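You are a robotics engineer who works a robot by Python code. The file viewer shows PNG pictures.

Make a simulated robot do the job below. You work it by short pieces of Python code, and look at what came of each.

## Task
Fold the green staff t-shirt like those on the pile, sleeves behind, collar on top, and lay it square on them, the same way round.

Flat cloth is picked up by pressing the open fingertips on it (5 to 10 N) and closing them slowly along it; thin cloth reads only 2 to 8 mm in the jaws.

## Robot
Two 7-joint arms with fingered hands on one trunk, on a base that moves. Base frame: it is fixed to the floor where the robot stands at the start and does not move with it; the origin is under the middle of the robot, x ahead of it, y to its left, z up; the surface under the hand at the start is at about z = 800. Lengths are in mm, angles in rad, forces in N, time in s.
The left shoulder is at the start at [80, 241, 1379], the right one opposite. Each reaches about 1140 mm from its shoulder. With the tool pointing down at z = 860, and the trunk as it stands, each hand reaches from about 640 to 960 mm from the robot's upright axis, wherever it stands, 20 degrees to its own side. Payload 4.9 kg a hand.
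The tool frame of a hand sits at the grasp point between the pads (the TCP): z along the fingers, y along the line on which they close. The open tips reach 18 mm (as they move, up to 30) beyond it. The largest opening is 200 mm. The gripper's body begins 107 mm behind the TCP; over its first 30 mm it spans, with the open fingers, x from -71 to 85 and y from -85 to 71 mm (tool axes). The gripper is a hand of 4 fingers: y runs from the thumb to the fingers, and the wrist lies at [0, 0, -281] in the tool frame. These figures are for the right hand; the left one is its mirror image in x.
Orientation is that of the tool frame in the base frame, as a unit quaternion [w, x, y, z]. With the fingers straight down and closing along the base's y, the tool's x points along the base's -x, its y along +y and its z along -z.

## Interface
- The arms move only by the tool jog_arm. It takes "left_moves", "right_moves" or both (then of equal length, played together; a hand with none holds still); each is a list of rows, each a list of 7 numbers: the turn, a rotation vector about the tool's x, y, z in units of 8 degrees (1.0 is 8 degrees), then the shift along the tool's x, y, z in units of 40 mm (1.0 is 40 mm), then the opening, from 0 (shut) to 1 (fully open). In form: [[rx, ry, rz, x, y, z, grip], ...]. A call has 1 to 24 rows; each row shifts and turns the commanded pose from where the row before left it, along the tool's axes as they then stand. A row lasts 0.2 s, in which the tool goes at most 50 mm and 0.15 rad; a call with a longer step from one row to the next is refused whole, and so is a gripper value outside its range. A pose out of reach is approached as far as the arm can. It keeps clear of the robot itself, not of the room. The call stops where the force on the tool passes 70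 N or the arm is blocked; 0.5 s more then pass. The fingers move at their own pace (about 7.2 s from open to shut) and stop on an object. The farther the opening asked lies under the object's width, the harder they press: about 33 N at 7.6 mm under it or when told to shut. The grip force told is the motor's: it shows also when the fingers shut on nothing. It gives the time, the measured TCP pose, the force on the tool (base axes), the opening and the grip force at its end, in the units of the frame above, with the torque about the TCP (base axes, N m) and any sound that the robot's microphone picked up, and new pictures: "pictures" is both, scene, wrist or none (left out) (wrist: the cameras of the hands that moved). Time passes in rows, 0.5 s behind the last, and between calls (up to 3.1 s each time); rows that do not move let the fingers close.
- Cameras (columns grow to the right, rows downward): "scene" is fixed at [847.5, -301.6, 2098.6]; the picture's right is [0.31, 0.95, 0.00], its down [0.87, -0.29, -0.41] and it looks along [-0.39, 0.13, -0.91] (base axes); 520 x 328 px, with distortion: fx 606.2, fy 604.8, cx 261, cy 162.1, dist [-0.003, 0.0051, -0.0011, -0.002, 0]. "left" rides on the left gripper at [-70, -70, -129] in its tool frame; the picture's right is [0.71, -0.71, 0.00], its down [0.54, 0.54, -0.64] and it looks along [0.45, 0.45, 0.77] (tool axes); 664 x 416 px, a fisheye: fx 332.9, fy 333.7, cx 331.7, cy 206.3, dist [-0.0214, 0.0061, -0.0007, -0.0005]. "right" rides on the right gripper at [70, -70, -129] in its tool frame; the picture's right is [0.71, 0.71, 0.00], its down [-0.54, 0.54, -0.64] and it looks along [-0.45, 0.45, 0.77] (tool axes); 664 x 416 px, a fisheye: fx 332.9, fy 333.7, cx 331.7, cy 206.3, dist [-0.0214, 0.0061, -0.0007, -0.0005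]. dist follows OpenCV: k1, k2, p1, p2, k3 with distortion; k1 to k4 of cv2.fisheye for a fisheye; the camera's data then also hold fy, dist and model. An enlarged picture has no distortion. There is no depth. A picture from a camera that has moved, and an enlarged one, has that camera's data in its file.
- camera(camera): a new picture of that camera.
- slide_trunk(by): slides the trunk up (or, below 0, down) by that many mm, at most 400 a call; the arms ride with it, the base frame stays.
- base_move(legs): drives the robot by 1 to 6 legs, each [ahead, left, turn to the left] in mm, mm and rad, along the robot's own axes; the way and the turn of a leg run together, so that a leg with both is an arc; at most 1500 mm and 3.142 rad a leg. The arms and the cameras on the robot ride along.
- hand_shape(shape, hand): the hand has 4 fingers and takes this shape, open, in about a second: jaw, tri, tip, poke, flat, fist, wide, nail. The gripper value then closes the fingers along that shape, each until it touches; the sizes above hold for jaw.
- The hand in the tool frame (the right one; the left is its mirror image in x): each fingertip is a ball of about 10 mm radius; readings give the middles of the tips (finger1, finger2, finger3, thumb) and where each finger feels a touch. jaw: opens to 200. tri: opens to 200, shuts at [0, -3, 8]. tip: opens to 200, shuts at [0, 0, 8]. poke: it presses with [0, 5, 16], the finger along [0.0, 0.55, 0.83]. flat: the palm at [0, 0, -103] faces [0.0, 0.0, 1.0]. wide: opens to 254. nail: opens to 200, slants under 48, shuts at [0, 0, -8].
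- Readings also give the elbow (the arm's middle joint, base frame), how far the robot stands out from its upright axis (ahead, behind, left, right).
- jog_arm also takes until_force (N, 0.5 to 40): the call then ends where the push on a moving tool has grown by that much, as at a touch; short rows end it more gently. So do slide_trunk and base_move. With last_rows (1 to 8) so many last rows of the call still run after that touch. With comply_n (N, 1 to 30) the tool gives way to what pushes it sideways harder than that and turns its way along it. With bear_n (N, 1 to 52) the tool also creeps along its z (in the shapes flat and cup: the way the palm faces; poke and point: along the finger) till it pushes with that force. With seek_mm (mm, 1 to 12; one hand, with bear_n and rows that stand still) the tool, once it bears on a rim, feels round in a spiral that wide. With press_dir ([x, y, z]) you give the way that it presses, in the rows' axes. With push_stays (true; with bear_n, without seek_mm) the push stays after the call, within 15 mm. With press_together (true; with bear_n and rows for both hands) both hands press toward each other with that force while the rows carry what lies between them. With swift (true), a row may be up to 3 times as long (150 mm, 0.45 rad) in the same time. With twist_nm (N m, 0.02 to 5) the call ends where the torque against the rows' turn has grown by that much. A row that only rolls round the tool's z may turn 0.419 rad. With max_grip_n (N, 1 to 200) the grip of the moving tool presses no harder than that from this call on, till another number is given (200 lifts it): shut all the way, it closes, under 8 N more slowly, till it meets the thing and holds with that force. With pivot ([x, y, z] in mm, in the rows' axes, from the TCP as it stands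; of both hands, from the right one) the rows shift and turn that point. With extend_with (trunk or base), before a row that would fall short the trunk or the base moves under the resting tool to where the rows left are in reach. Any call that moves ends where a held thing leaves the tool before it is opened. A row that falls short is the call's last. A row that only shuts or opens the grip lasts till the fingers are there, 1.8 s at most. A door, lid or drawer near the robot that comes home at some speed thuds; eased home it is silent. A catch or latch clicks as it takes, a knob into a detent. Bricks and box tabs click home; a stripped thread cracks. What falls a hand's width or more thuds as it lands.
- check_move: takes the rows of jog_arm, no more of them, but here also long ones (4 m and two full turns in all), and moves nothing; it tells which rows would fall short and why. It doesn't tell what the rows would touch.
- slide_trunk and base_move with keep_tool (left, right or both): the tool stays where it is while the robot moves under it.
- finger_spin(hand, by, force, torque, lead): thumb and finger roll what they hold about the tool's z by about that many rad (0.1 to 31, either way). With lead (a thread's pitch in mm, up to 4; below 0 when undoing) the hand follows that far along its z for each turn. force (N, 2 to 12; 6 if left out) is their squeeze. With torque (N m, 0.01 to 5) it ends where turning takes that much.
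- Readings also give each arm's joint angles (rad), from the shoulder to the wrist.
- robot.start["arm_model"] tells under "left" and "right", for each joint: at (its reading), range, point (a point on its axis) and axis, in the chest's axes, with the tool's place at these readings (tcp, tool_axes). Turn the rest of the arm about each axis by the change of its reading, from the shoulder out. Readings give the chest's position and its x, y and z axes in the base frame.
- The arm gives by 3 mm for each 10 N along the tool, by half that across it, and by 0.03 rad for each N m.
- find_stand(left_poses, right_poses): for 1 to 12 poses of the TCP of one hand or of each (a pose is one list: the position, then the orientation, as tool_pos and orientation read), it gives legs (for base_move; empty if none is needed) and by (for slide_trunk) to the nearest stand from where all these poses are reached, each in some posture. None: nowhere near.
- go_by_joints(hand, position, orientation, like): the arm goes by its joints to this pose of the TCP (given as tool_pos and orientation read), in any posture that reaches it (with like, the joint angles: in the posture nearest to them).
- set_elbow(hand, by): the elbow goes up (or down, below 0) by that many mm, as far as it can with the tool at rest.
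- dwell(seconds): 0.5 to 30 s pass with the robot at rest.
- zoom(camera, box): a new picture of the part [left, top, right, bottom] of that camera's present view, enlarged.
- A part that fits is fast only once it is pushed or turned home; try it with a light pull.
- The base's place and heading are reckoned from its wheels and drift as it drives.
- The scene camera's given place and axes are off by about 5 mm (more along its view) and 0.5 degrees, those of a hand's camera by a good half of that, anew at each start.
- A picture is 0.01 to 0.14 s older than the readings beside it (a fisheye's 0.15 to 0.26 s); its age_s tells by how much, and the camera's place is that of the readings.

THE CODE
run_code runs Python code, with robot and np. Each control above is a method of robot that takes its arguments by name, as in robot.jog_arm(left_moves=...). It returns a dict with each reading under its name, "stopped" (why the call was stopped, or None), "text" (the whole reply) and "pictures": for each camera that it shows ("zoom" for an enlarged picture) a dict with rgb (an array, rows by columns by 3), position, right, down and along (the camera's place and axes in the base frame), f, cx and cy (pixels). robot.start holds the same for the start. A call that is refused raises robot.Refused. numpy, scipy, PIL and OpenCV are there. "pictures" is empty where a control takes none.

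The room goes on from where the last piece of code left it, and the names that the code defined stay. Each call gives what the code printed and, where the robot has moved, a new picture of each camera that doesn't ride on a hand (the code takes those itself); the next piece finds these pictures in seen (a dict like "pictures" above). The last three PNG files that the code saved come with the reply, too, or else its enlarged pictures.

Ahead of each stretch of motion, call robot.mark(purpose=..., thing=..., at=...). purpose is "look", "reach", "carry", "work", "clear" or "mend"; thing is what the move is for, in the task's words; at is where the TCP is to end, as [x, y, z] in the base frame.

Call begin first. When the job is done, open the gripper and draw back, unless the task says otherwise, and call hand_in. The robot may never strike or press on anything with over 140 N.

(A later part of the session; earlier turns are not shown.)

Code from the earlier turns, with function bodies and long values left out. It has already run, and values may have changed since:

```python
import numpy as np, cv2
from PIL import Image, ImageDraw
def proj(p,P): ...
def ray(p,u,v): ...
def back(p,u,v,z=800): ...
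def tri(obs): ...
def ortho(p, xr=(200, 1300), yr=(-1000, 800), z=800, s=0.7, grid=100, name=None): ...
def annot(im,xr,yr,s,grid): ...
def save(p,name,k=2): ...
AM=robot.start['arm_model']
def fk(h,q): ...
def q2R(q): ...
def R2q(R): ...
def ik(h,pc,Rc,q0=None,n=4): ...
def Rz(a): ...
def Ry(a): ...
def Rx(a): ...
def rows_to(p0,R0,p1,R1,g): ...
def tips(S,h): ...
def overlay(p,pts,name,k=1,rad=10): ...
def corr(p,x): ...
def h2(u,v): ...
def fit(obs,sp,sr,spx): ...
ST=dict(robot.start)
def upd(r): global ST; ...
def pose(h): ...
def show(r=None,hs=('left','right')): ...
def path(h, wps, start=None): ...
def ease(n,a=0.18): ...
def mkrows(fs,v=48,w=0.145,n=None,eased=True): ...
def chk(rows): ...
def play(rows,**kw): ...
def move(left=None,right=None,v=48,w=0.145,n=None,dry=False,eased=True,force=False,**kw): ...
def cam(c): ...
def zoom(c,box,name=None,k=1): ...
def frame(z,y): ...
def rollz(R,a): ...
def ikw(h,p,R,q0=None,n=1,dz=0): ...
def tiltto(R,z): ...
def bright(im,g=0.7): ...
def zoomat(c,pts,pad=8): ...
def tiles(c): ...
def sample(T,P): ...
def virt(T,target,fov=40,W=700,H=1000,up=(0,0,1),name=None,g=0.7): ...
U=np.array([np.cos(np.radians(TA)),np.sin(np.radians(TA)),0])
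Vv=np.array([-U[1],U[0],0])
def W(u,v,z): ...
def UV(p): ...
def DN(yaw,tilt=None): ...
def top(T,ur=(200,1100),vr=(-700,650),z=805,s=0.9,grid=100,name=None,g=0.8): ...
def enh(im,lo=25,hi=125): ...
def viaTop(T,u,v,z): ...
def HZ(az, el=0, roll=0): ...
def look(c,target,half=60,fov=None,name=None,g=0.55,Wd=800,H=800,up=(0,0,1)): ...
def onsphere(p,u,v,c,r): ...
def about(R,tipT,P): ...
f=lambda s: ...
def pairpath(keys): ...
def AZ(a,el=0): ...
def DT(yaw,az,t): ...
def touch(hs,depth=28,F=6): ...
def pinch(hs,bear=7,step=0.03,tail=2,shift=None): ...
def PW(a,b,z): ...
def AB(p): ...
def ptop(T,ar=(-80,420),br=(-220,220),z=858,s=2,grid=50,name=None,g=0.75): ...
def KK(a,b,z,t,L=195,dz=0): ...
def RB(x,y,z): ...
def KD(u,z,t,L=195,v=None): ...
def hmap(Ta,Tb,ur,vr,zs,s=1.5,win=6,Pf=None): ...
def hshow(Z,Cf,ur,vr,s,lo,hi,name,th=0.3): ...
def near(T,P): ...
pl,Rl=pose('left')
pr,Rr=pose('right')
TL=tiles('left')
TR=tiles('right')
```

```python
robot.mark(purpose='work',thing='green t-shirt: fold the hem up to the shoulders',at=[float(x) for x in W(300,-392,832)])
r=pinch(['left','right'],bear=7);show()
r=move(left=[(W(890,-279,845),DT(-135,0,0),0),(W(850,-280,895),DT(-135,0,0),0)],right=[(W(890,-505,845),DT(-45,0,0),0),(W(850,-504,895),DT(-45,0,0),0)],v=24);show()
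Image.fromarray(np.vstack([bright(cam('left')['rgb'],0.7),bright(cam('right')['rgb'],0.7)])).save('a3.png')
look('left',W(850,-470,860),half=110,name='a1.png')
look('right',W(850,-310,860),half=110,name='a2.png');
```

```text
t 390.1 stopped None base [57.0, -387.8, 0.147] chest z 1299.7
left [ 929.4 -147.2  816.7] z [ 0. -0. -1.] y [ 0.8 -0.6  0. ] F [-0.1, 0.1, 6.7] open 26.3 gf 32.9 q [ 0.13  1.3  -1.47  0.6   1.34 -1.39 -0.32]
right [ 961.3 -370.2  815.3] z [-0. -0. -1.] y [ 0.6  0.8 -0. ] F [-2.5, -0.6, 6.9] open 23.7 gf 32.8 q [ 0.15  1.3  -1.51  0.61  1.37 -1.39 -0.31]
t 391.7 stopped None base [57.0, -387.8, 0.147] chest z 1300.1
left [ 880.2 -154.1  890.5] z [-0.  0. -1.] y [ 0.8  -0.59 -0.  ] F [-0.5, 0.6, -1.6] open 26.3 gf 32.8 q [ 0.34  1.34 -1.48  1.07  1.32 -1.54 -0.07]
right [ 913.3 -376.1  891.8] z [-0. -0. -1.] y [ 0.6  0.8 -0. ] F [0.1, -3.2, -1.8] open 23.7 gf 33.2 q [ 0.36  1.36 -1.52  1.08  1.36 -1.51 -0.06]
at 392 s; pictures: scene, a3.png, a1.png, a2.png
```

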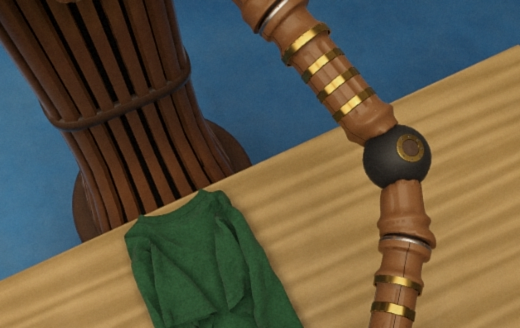

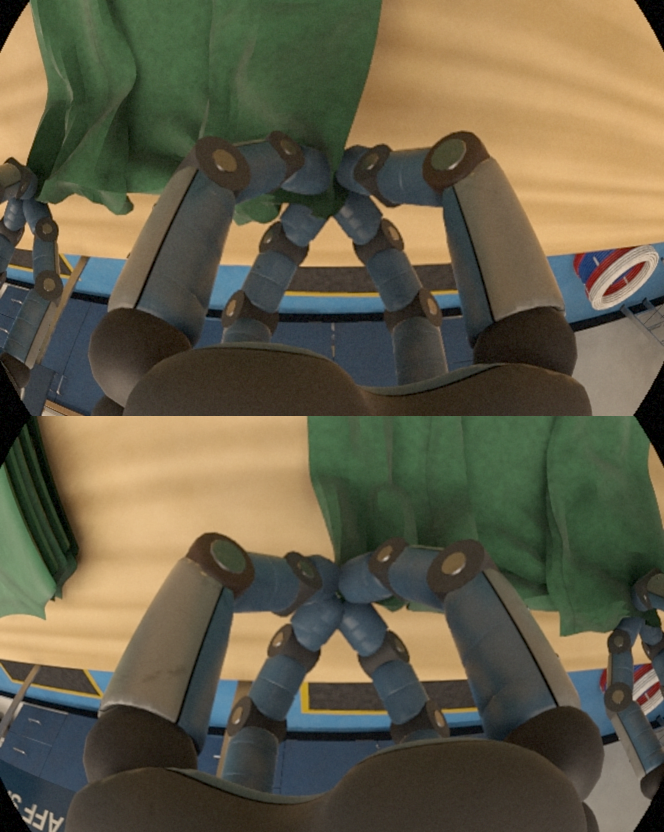

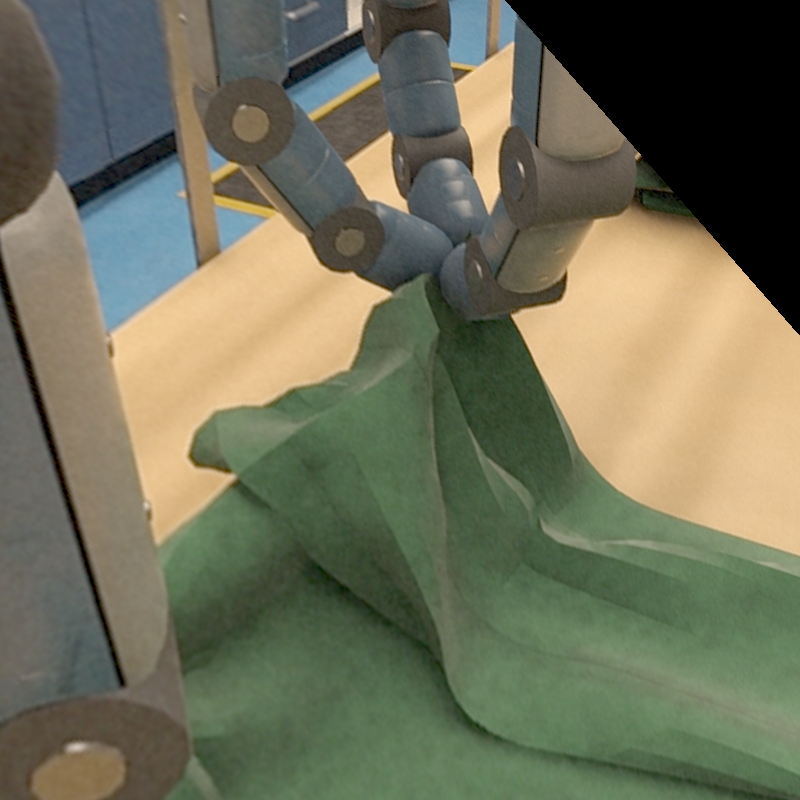

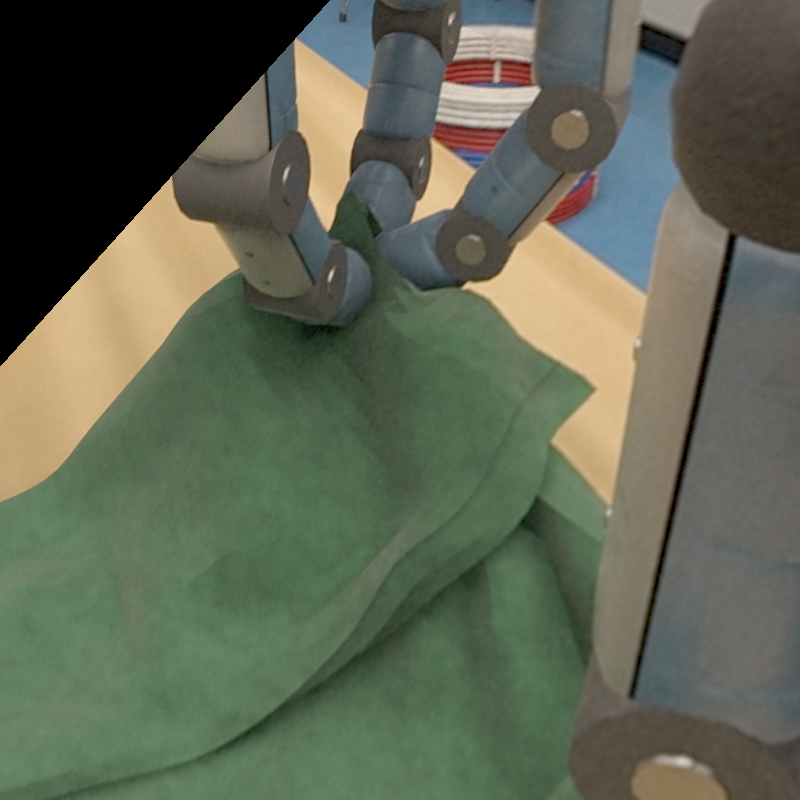

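```python
r=move(left=[(W(790,-266,970),DT(-135,0,2),0),(W(690,-262,1070),DT(-135,0,5),0)],right=[(W(790,-516,970),DT(-45,0,2),0),(W(690,-520,1070),DT(-45,0,5),0)],v=30);show()
Image.fromarray(np.vstack([bright(cam('left')['rgb'],0.7),bright(cam('right')['rgb'],0.7)])).save('a3.png')
TL=tiles('left');TR=tiles('right')
virt(TL,W(690,-420,930),fov=75,W=800,H=800,up=(0,0,1),name='a1.png',g=0.6)
virt(TR,W(690,-360,930),fov=75,W=800,H=800,up=(0,0,1),name='a2.png',g=0.6);
```

```text
t 395.3 stopped None base [57.0, -387.8, 0.147] chest z 1300.2
left [ 720.2 -158.6 1070.2] z [ 0.09  0.01 -1.  ] y [ 0.8  -0.6   0.06] F [-0.6, -0.2, -1.3] open 26.3 gf 32.9 q [ 0.66  1.49 -1.39  1.83  1.46 -1.73  0.35]
right [ 755.4 -414.7 1069.3] z [ 0.09  0.02 -1.  ] y [0.6  0.8  0.07] F [-1.3, -1.0, -1.8] open 23.3 gf 32.9 q [ 0.67  1.5  -1.4   1.85  1.46 -1.71  0.38]
at 396 s; pictures: scene, a3.png, a1.png, a2.png
```

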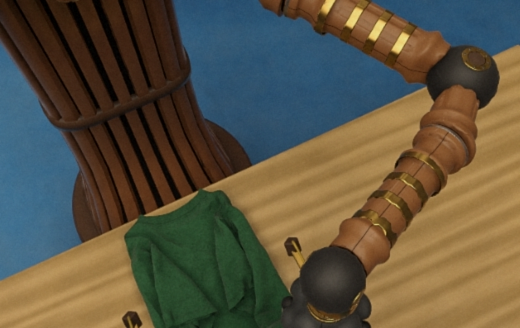

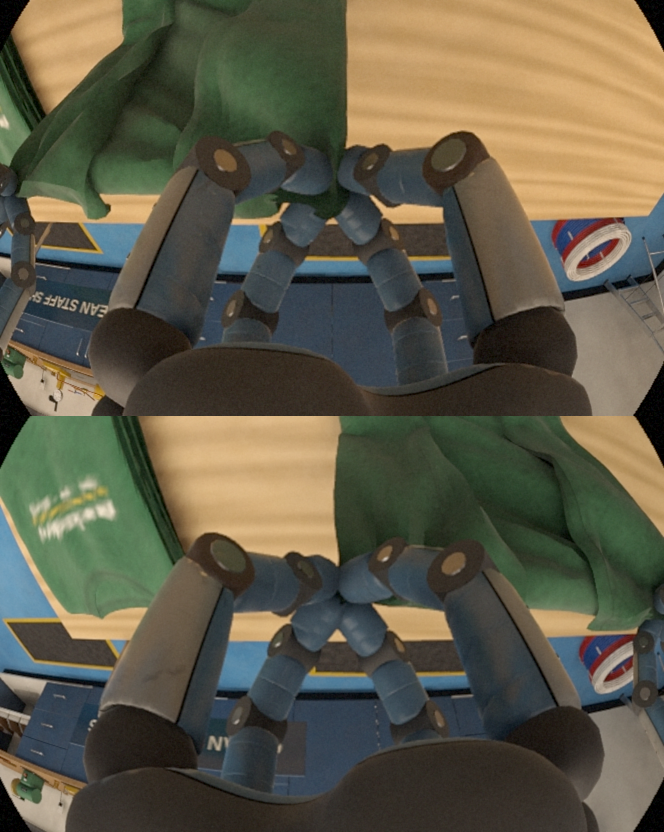

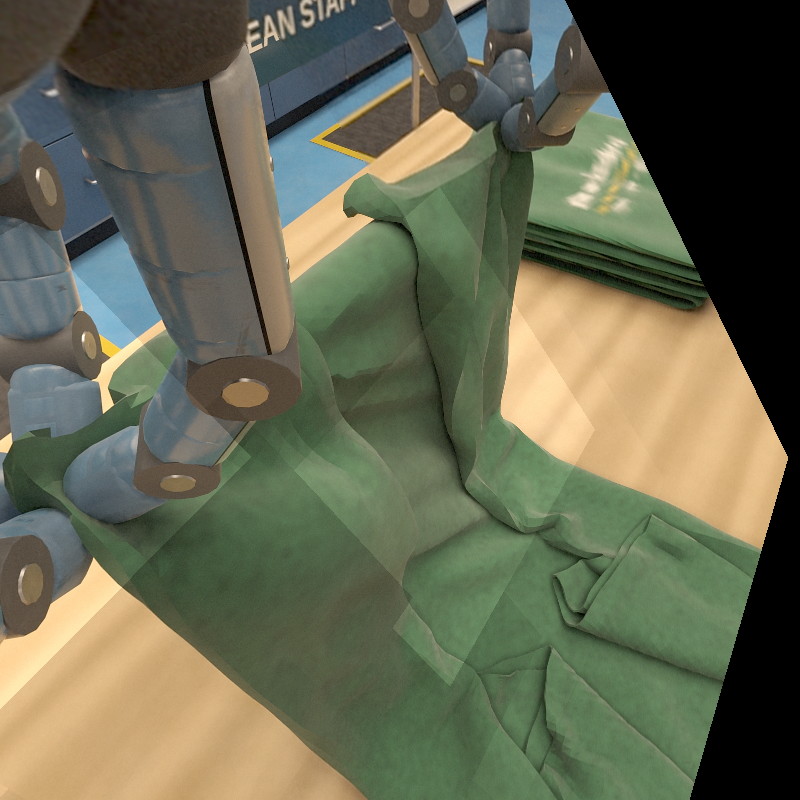

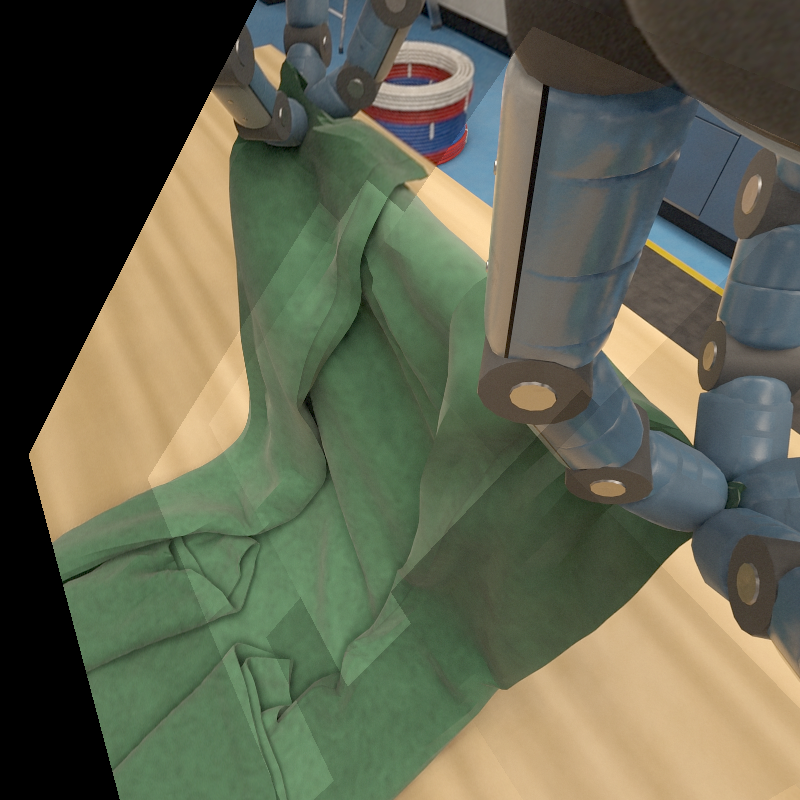

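```python
def front(T,u,vr=(-560,-220),zr=(800,1120),s=2,name=None,g=0.65):
    Wd=int((vr[1]-vr[0])*s);H=int((zr[1]-zr[0])*s)
    vv=vr[1]-(np.arange(Wd)+.5)/s;zz=zr[1]-(np.arange(H)+.5)/s
    ZZ,VV=np.meshgrid(zz,vv,indexing='ij')
    im=bright(sample(T,u*U+VV[...,None]*Vv+ZZ[...,None]*np.array([0,0,1.])),g)
    im=annot(im,zr,vr,s,50)
    if name: Image.fromarray(im).save(name)
    return im
Image.fromarray(np.hstack([front(TL,700),front(TR,700)])).save('a1.png')
im3=top(tiles('scene'),ur=(200,620),vr=(-620,-200),z=806,s=2,grid=50,name='a3.png')
print(UV(cam('left')['position']),UV(cam('right')['position']))
```

```text
[ 579.7 -260.4 1191. ] [ 582.2 -524.2 1189.3]
at 396 s; pictures: a1.png, a3.png
```

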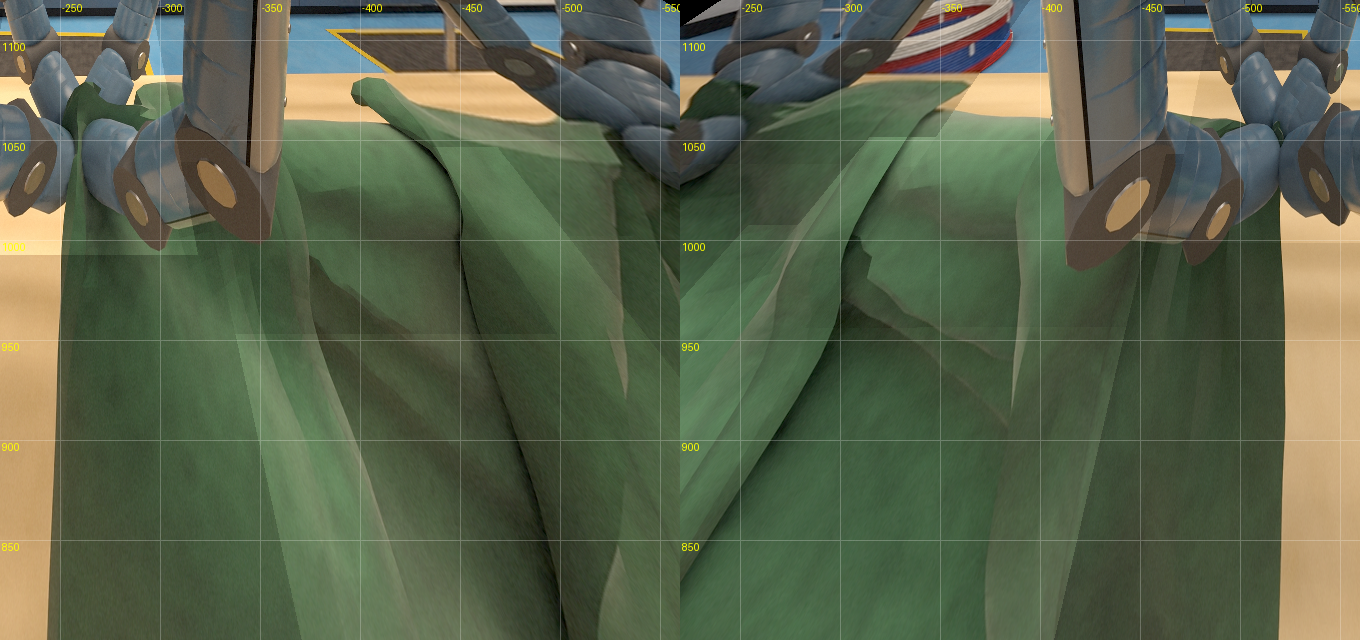

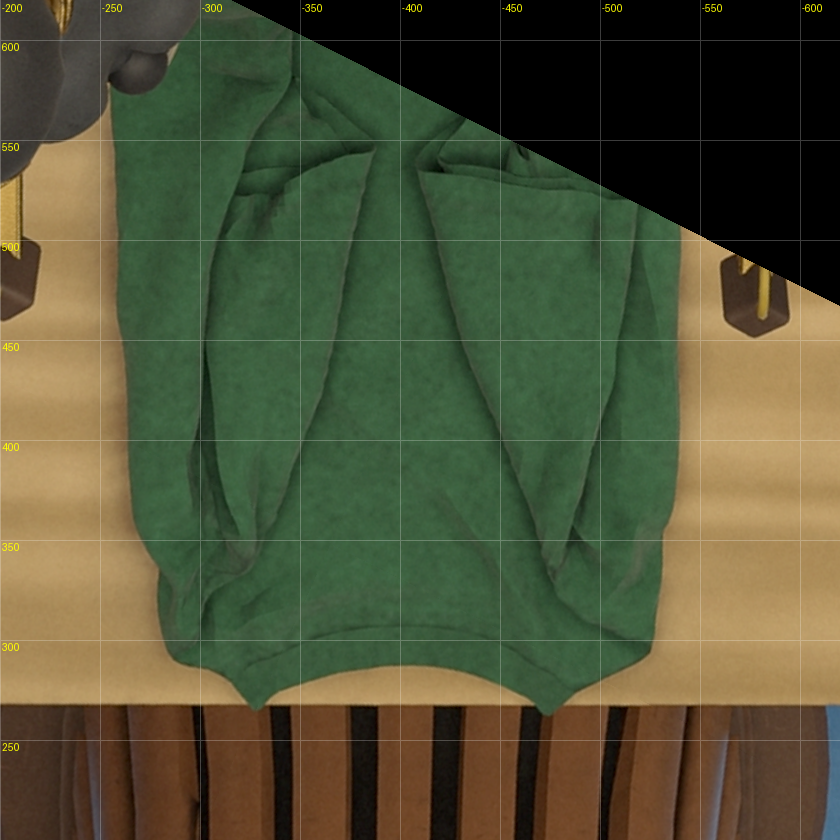

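```python
def seqchk(h,poses,dz=0):
    q=ST[h+'_joint angles'];out=[]
    for p,R in poses:
        e,q,m=ikw(h,p,R,q0=q,dz=dz);out.append((e,m))
    return out,q
print(AM['left']['range'])
for back_ in (250,330,400,480):
  for dz in (0,-120):
    ps=[(W(690+back_*0.5,-262,1070),DT(-135,0,25)),(W(480+back_,-262,1020),DT(-135,0,35)),(W(300+back_,-262,840),DT(-135,0,50)),(W(260+back_,-272,820),DT(-135,0,70)),(W(200+back_,-277,803),DT(-135,0,90)),(W(241+back_,-277,803),DT(-135,0,90))]
    o,q=seqchk('left',ps,dz);print(back_,dz,o,q)
```

```text
[[-1.8675, 1.8675], [-1.15192, 2.16421], [-2.56563, 2.56563], [0.03491, 2.56563], [-2.86234, 2.86234], [-2.00713, 2.00713], [-3.00197, 3.00197]]
250 0 [(np.float64(0.0), 0.52), (np.float64(0.0), 0.48), (np.float64(0.0), 0.18), (np.float64(0.133), 0.04), (np.float64(0.802), 0.04), (np.float64(0.587), 0.04)] [ 0.69  0.84 -2.53  1.98 -0.95 -1.95  1.11]
250 -120 [(np.float64(0.0), 0.41), (np.float64(0.0), 0.43), (np.float64(0.192), 0.04), (np.float64(0.054), 0.04), (np.float64(0.538), 0.04), (np.float64(0.298), 0.04)] [ 0.77  0.98 -2.53  2.33 -0.98 -1.97  0.92]
330 0 [(np.float64(0.0), 0.56), (np.float64(0.0), 0.61), (np.float64(0.0), 0.33), (np.float64(0.0), 0.16), (np.float64(0.37), 0.04), (np.float64(0.09), 0.04)] [ 1.01  0.82 -2.53  1.94 -1.12 -1.53  1.1 ]
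330 -120 [(np.float64(0.0), 0.45), (np.float64(0.0), 0.52), (np.float64(0.0), 0.16), (np.float64(0.0), 0.14), (np.float64(0.077), 0.04), (np.float64(0.0), 0.1)] [ 0.91  1.01 -2.47  2.24 -0.98 -1.7   0.98]
400 0 [(np.float64(0.0), 0.6), (np.float64(0.0), 0.71), (np.float64(0.0), 0.48), (np.float64(0.0), 0.3), (np.float64(0.0), 0.06), (np.float64(0.0), 0.14)] [ 0.85  0.92 -2.43  1.85 -0.99 -1.53  1.21]
400 -120 [(np.float64(0.0), 0.47), (np.float64(0.0), 0.59), (np.float64(0.0), 0.32), (np.float64(0.0), 0.27), (np.float64(0.0), 0.14), (np.float64(0.0), 0.21)] [ 0.82  1.09 -2.35  2.14 -0.84 -1.64  1.07]
480 0 [(np.float64(0.0), 0.63), (np.float64(0.0), 0.71), (np.float64(0.0), 0.67), (np.float64(0.0), 0.48), (np.float64(0.0), 0.24), (np.float64(0.0), 0.32)] [ 0.85  0.86 -2.25  1.71 -0.99 -1.32  1.19]
480 -120 [(np.float64(0.0), 0.5), (np.float64(0.0), 0.59), (np.float64(0.0), 0.53), (np.float64(0.0), 0.44), (np.float64(0.0), 0.23), (np.float64(0.0), 0.28)] [ 0.69  1.21 -2.29  2.   -0.67 -1.59  1.21]
at 396 s; pictures: none, as the robot has not moved
```

```python
r=move(left=[(W(630,-260,1085),DT(-135,0,20),0),(W(555,-258,1078),DT(-135,0,35),0)],right=[(W(630,-522,1085),DT(-45,0,20),0),(W(555,-524,1078),DT(-45,0,35),0)],v=26,w=0.1);show()
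r=upd(robot.base_move(legs=[[-420,0,0]],keep_tool='both'));show()
print(UV(pose('left')[0]),UV(pose('right')[0]))
TL=tiles('left');TR=tiles('right')
virt(TL,W(590,-420,930),fov=75,W=800,H=800,up=(0,0,1),name='a1.png',g=0.6)
virt(TR,W(590,-360,930),fov=75,W=800,H=800,up=(0,0,1),name='a2.png',g=0.6);
im3=top(tiles('scene'),ur=(200,620),vr=(-620,-200),z=806,s=2,grid=50,name='a3.png')
```

```text
t 397.5 stopped None base [57.0, -387.8, 0.147] chest z 1298.9
left [ 587.3 -176.  1078. ] z [ 0.57  0.08 -0.82] y [ 0.68 -0.61  0.41] F [-0.7, -1.2, -2.6] open 25.9 gf 33.4 q [ 0.84  1.49 -1.5   2.56  0.97 -1.74  0.85]
right [ 625.2 -438.8 1077.9] z [ 0.56  0.08 -0.82] y [0.47 0.79 0.4 ] F [0.9, 0.0, -0.3] open 23.3 gf 32.8 q [ 0.84  1.51 -1.51  2.56  0.98 -1.73  0.86]
t 406.7 stopped None base [-358.2, -454.9, 0.15] chest z 1299.4
left [ 585.  -176.4 1077.2] z [ 0.56  0.08 -0.82] y [ 0.68 -0.61  0.4 ] F [-0.5, -1.6, -2.5] open 25.9 gf 32.8 q [ 0.47  1.52 -1.46  1.3   1.03 -1.24  0.09]
right [ 623.7 -439.1 1077.3] z [ 0.56  0.08 -0.82] y [0.47 0.79 0.4 ] F [-0.6, -2.5, -1.4] open 23.3 gf 32.8 q [ 0.47  1.53 -1.48  1.3   1.04 -1.24  0.1 ]
[ 553.4 -259.  1077.2] [ 553.8 -524.5 1077.3]
at 407 s; pictures: scene, a1.png, a2.png, a3.png
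```

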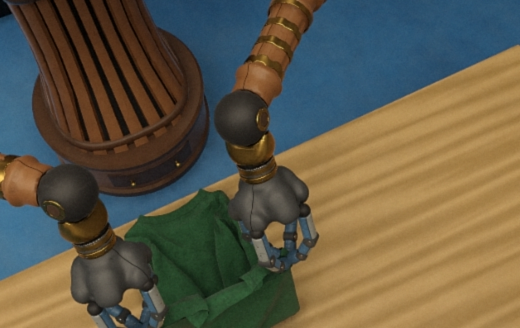

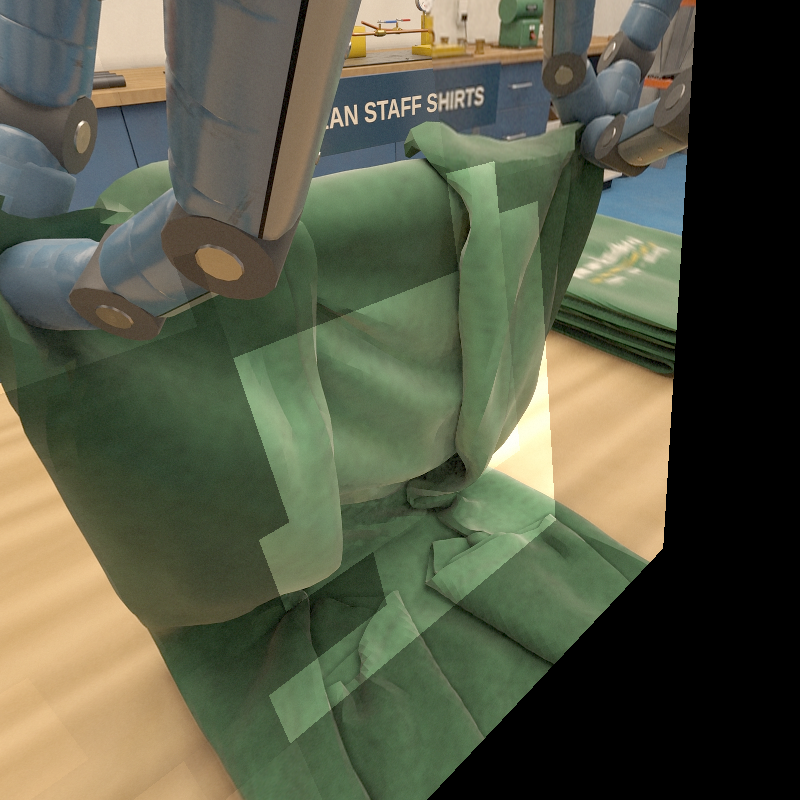

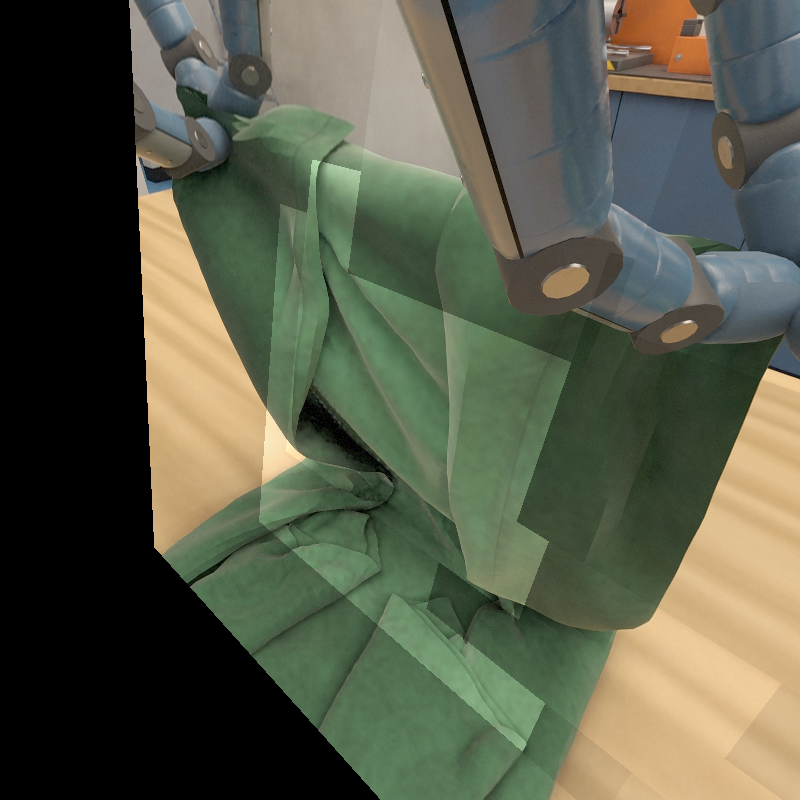

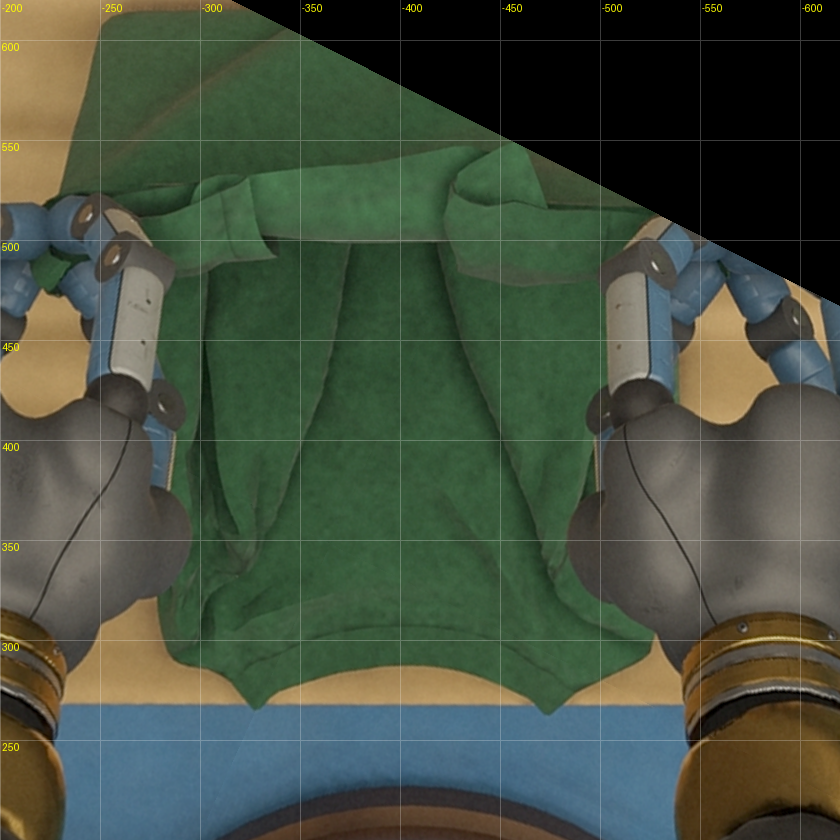

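```python
keys=[(462,1042,45),(388,978,56),(340,900,66)]
r=move(left=[(W(u,-259,z),DT(-135,0,t),0) for u,z,t in keys],right=[(W(u,-523,z),DT(-45,0,t),0) for u,z,t in keys],v=30,w=0.1);show()
TL=tiles('left');TR=tiles('right');TS=tiles('scene')
virt(TL,W(400,-420,850),fov=75,W=800,H=800,up=(0,0,1),name='a1.png',g=0.6)
virt(TR,W(400,-360,850),fov=75,W=800,H=800,up=(0,0,1),name='a2.png',g=0.6);
im3=top(TS,ur=(200,640),vr=(-620,-200),z=812,s=2,grid=50,name='a3.png')
```

```text
t 410.1 stopped None base [-358.1, -454.9, 0.15] chest z 1299.1
left [ 373.6 -207.2  899.7] z [ 0.9   0.13 -0.41] y [ 0.39 -0.66  0.64] F [-1.0, -1.2, -3.5] open 25.9 gf 33.0 q [ 0.88  1.12 -1.98  2.05 -0.19 -1.27  0.78]
right [ 412.2 -467.9  900.4] z [ 0.9   0.13 -0.41] y [0.19 0.74 0.64] F [3.2, -0.7, 1.7] open 23.3 gf 33.2 q [ 0.85  1.14 -1.99  2.05 -0.18 -1.31  0.82]
at 413 s; pictures: scene, a1.png, a2.png, a3.png
```

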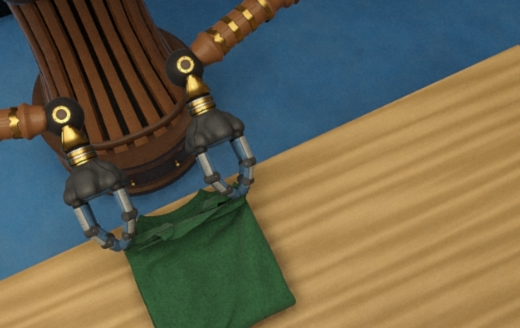

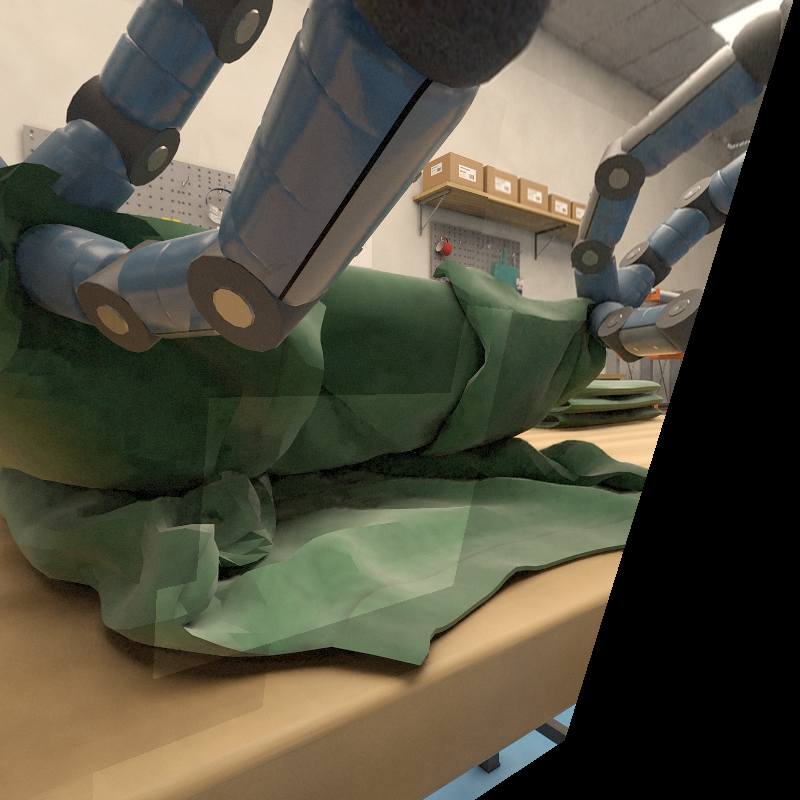

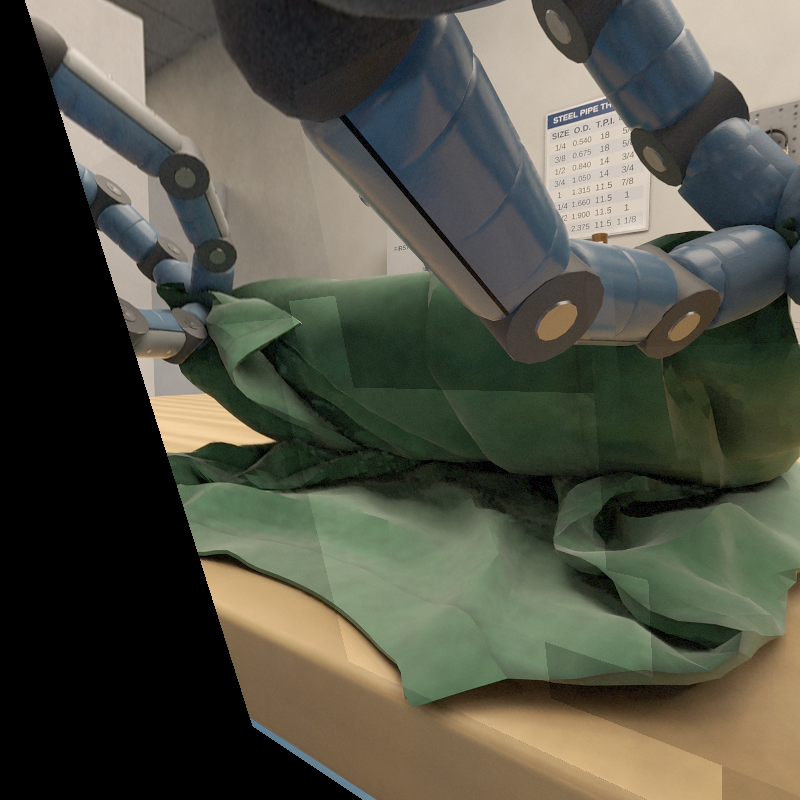

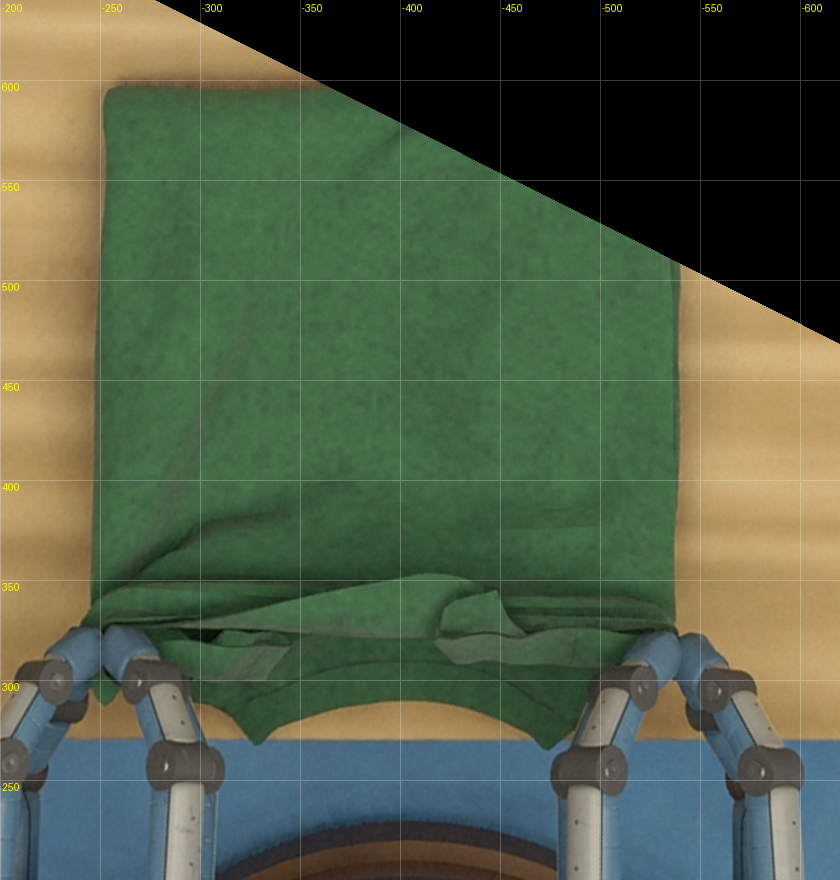

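```python
look('scene',W(350,-400,880),half=165,name='a1.png',up=-U,Wd=1000,H=1000,g=0.6)
look('left',W(350,-490,890),half=70,name='a2.png')
look('right',W(350,-295,890),half=70,name='a3.png');
```

```text
at 417 s; pictures: a1.png, a2.png, a3.png
```

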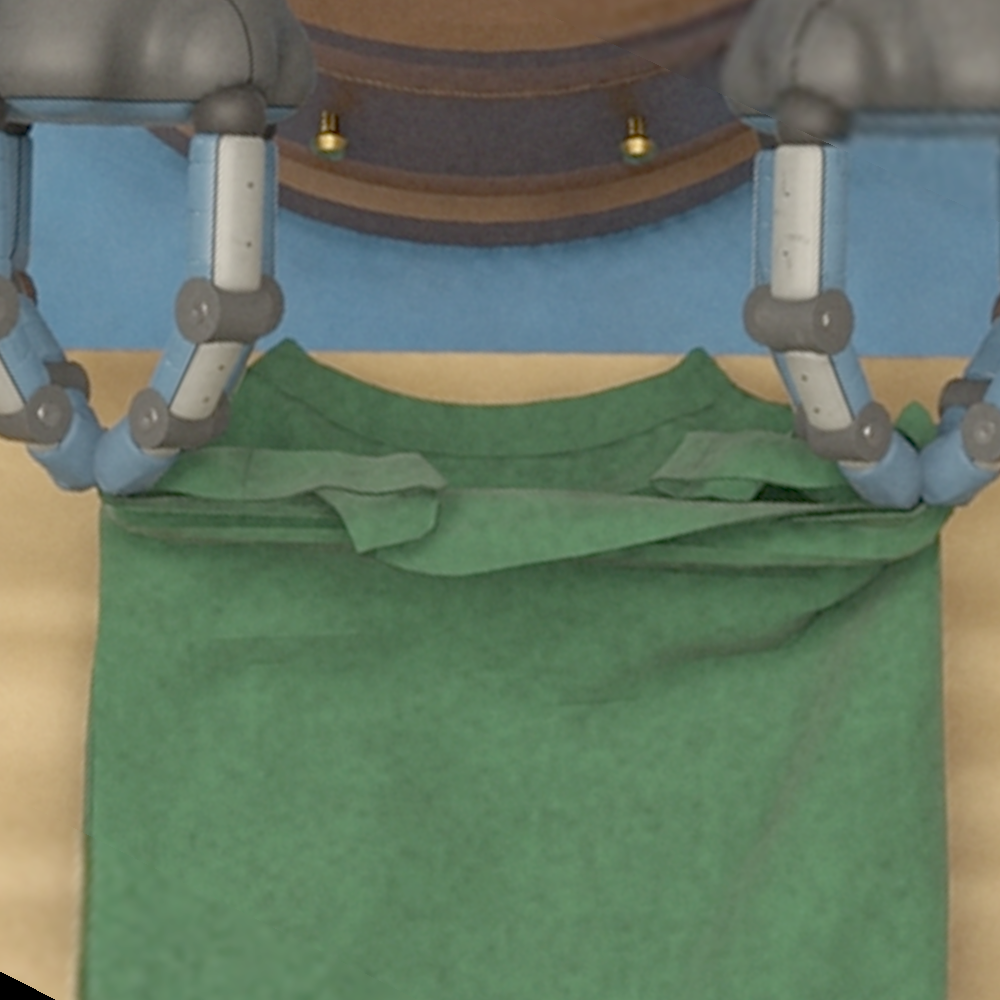

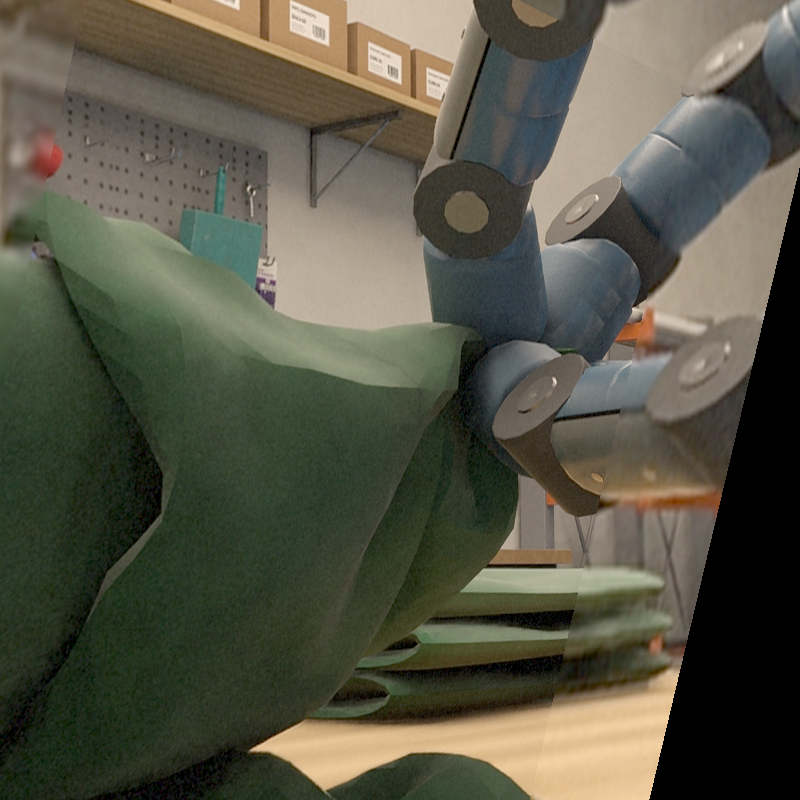

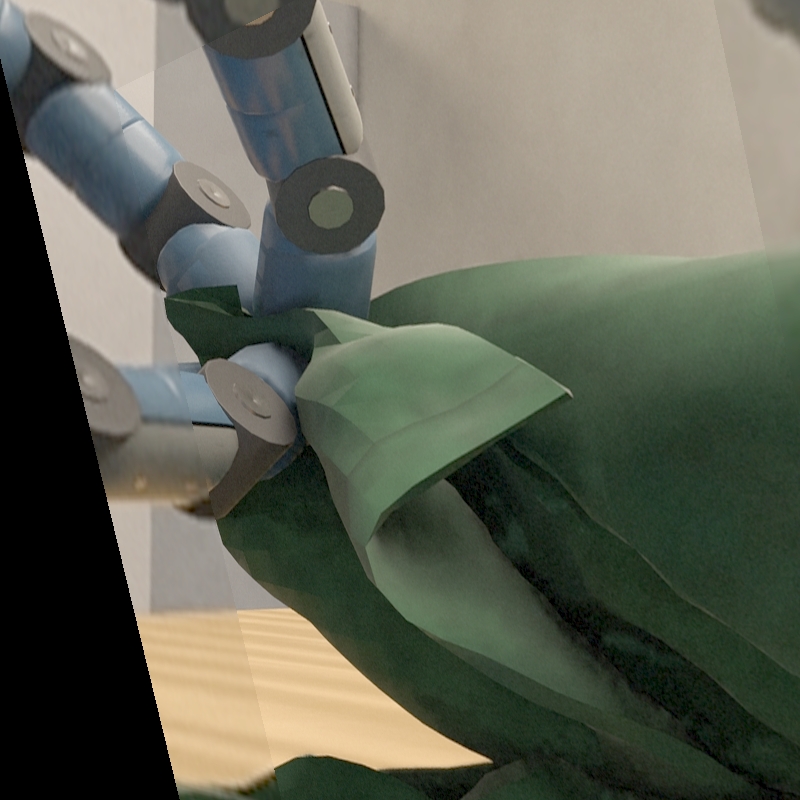

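```python
keys=[(320,875,73),(304,856,78)]
r=move(left=[(W(u,-262,z),DT(-135,0,t),0) for u,z,t in keys],right=[(W(u,-524,z),DT(-45,0,t),0) for u,z,t in keys],v=16,w=0.07);show()
TL=tiles('left');TR=tiles('right');TS=tiles('scene')
Image.fromarray(np.hstack([virt(TL,W(320,-420,830),fov=70,W=700,H=600,up=(0,0,1),g=0.6),virt(TR,W(320,-360,830),fov=70,W=700,H=600,up=(0,0,1),g=0.6)])).save('a1.png')
look('scene',W(330,-400,850),half=165,name='a2.png',up=-U,Wd=900,H=900,g=0.6)
im3=top(TS,ur=(200,640),vr=(-620,-200),z=812,s=2,grid=50,name='a3.png')
```

```text
t 418.7 stopped None base [-358.1, -454.9, 0.15] chest z 1299.7
left [ 339.4 -215.6  855.7] z [ 0.97  0.14 -0.21] y [ 0.25 -0.67  0.69] F [0.3, -0.1, -2.7] open 25.9 gf 33.4 q [ 0.94  0.98 -2.17  1.98 -0.63 -1.27  0.95]
right [ 376.9 -474.9  855.2] z [ 0.97  0.14 -0.2 ] y [0.04 0.72 0.69] F [1.3, -4.2, 0.9] open 23.3 gf 33.3 q [ 0.9   1.02 -2.19  1.98 -0.63 -1.32  0.99]
Traceback (most recent call last):
  File "code107", line 5, in <module>
    Image.fromarray(np.hstack([virt(TL,W(320,-420,830),fov=70,W=700,H=600,up=(0,0,1),g=0.6),virt(TR,W(320,-360,830),fov=70,W=700,H=600,up=(0,0,1),g=0.6)])).save('a1.png')
    ~~~~~~~~~~~~~~~^^^^^^^^^^^^^^^^^^^^^^^^^^^^^^^^^^^^^^^^^^^^^^^^^^^^^^^^^^^^^^^^^^^^^^^^^^^^^^^^^^^^^^^^^^^^^^^^^^^^^^^^^^^^^^^^^^^^^^^^^^^^^^^^^^^^^^^^
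TypeError: Cannot handle this data type: (1, 1), |O
at 419 s; pictures: scene, 1847_zoom.png, 1848_zoom.png, 1849_zoom.png
```

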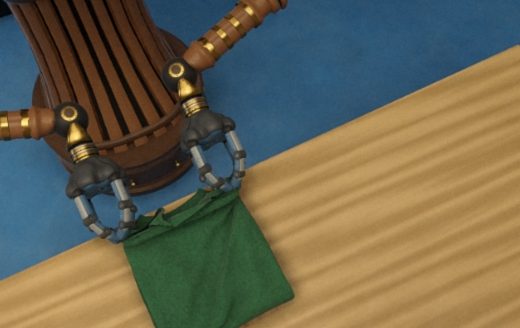

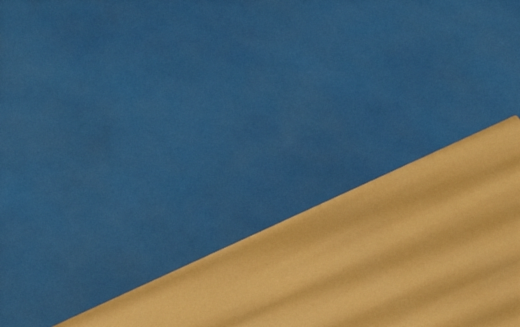

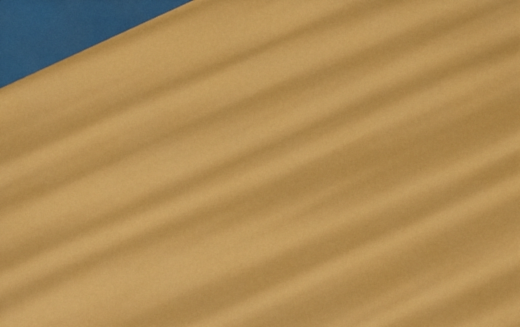

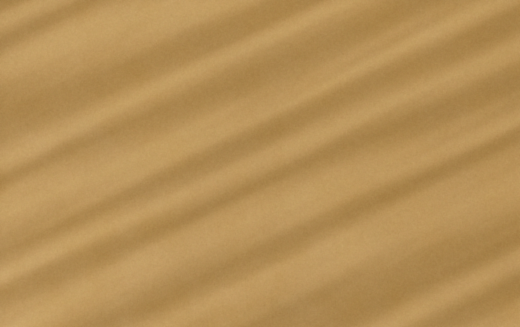

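```python
def two(TA_,TB_,ta,tb,name,fov=70,Wd=700,H=600,g=0.6):
    virt(TA_,ta,fov=fov,W=Wd,H=H,up=(0,0,1),g=g,name='_l.png');virt(TB_,tb,fov=fov,W=Wd,H=H,up=(0,0,1),g=g,name='_r.png')
    Image.fromarray(np.hstack([np.array(Image.open('_l.png')),np.array(Image.open('_r.png'))])).save(name)
two(TL,TR,W(320,-420,830),W(320,-360,830),'a1.png')
look('scene',W(330,-400,850),half=165,name='a2.png',up=-U,Wd=900,H=900,g=0.6)
im3=top(TS,ur=(200,640),vr=(-620,-200),z=812,s=2,grid=50,name='a3.png')
```

```text
at 419 s; pictures: a1.png, a2.png, a3.png
```

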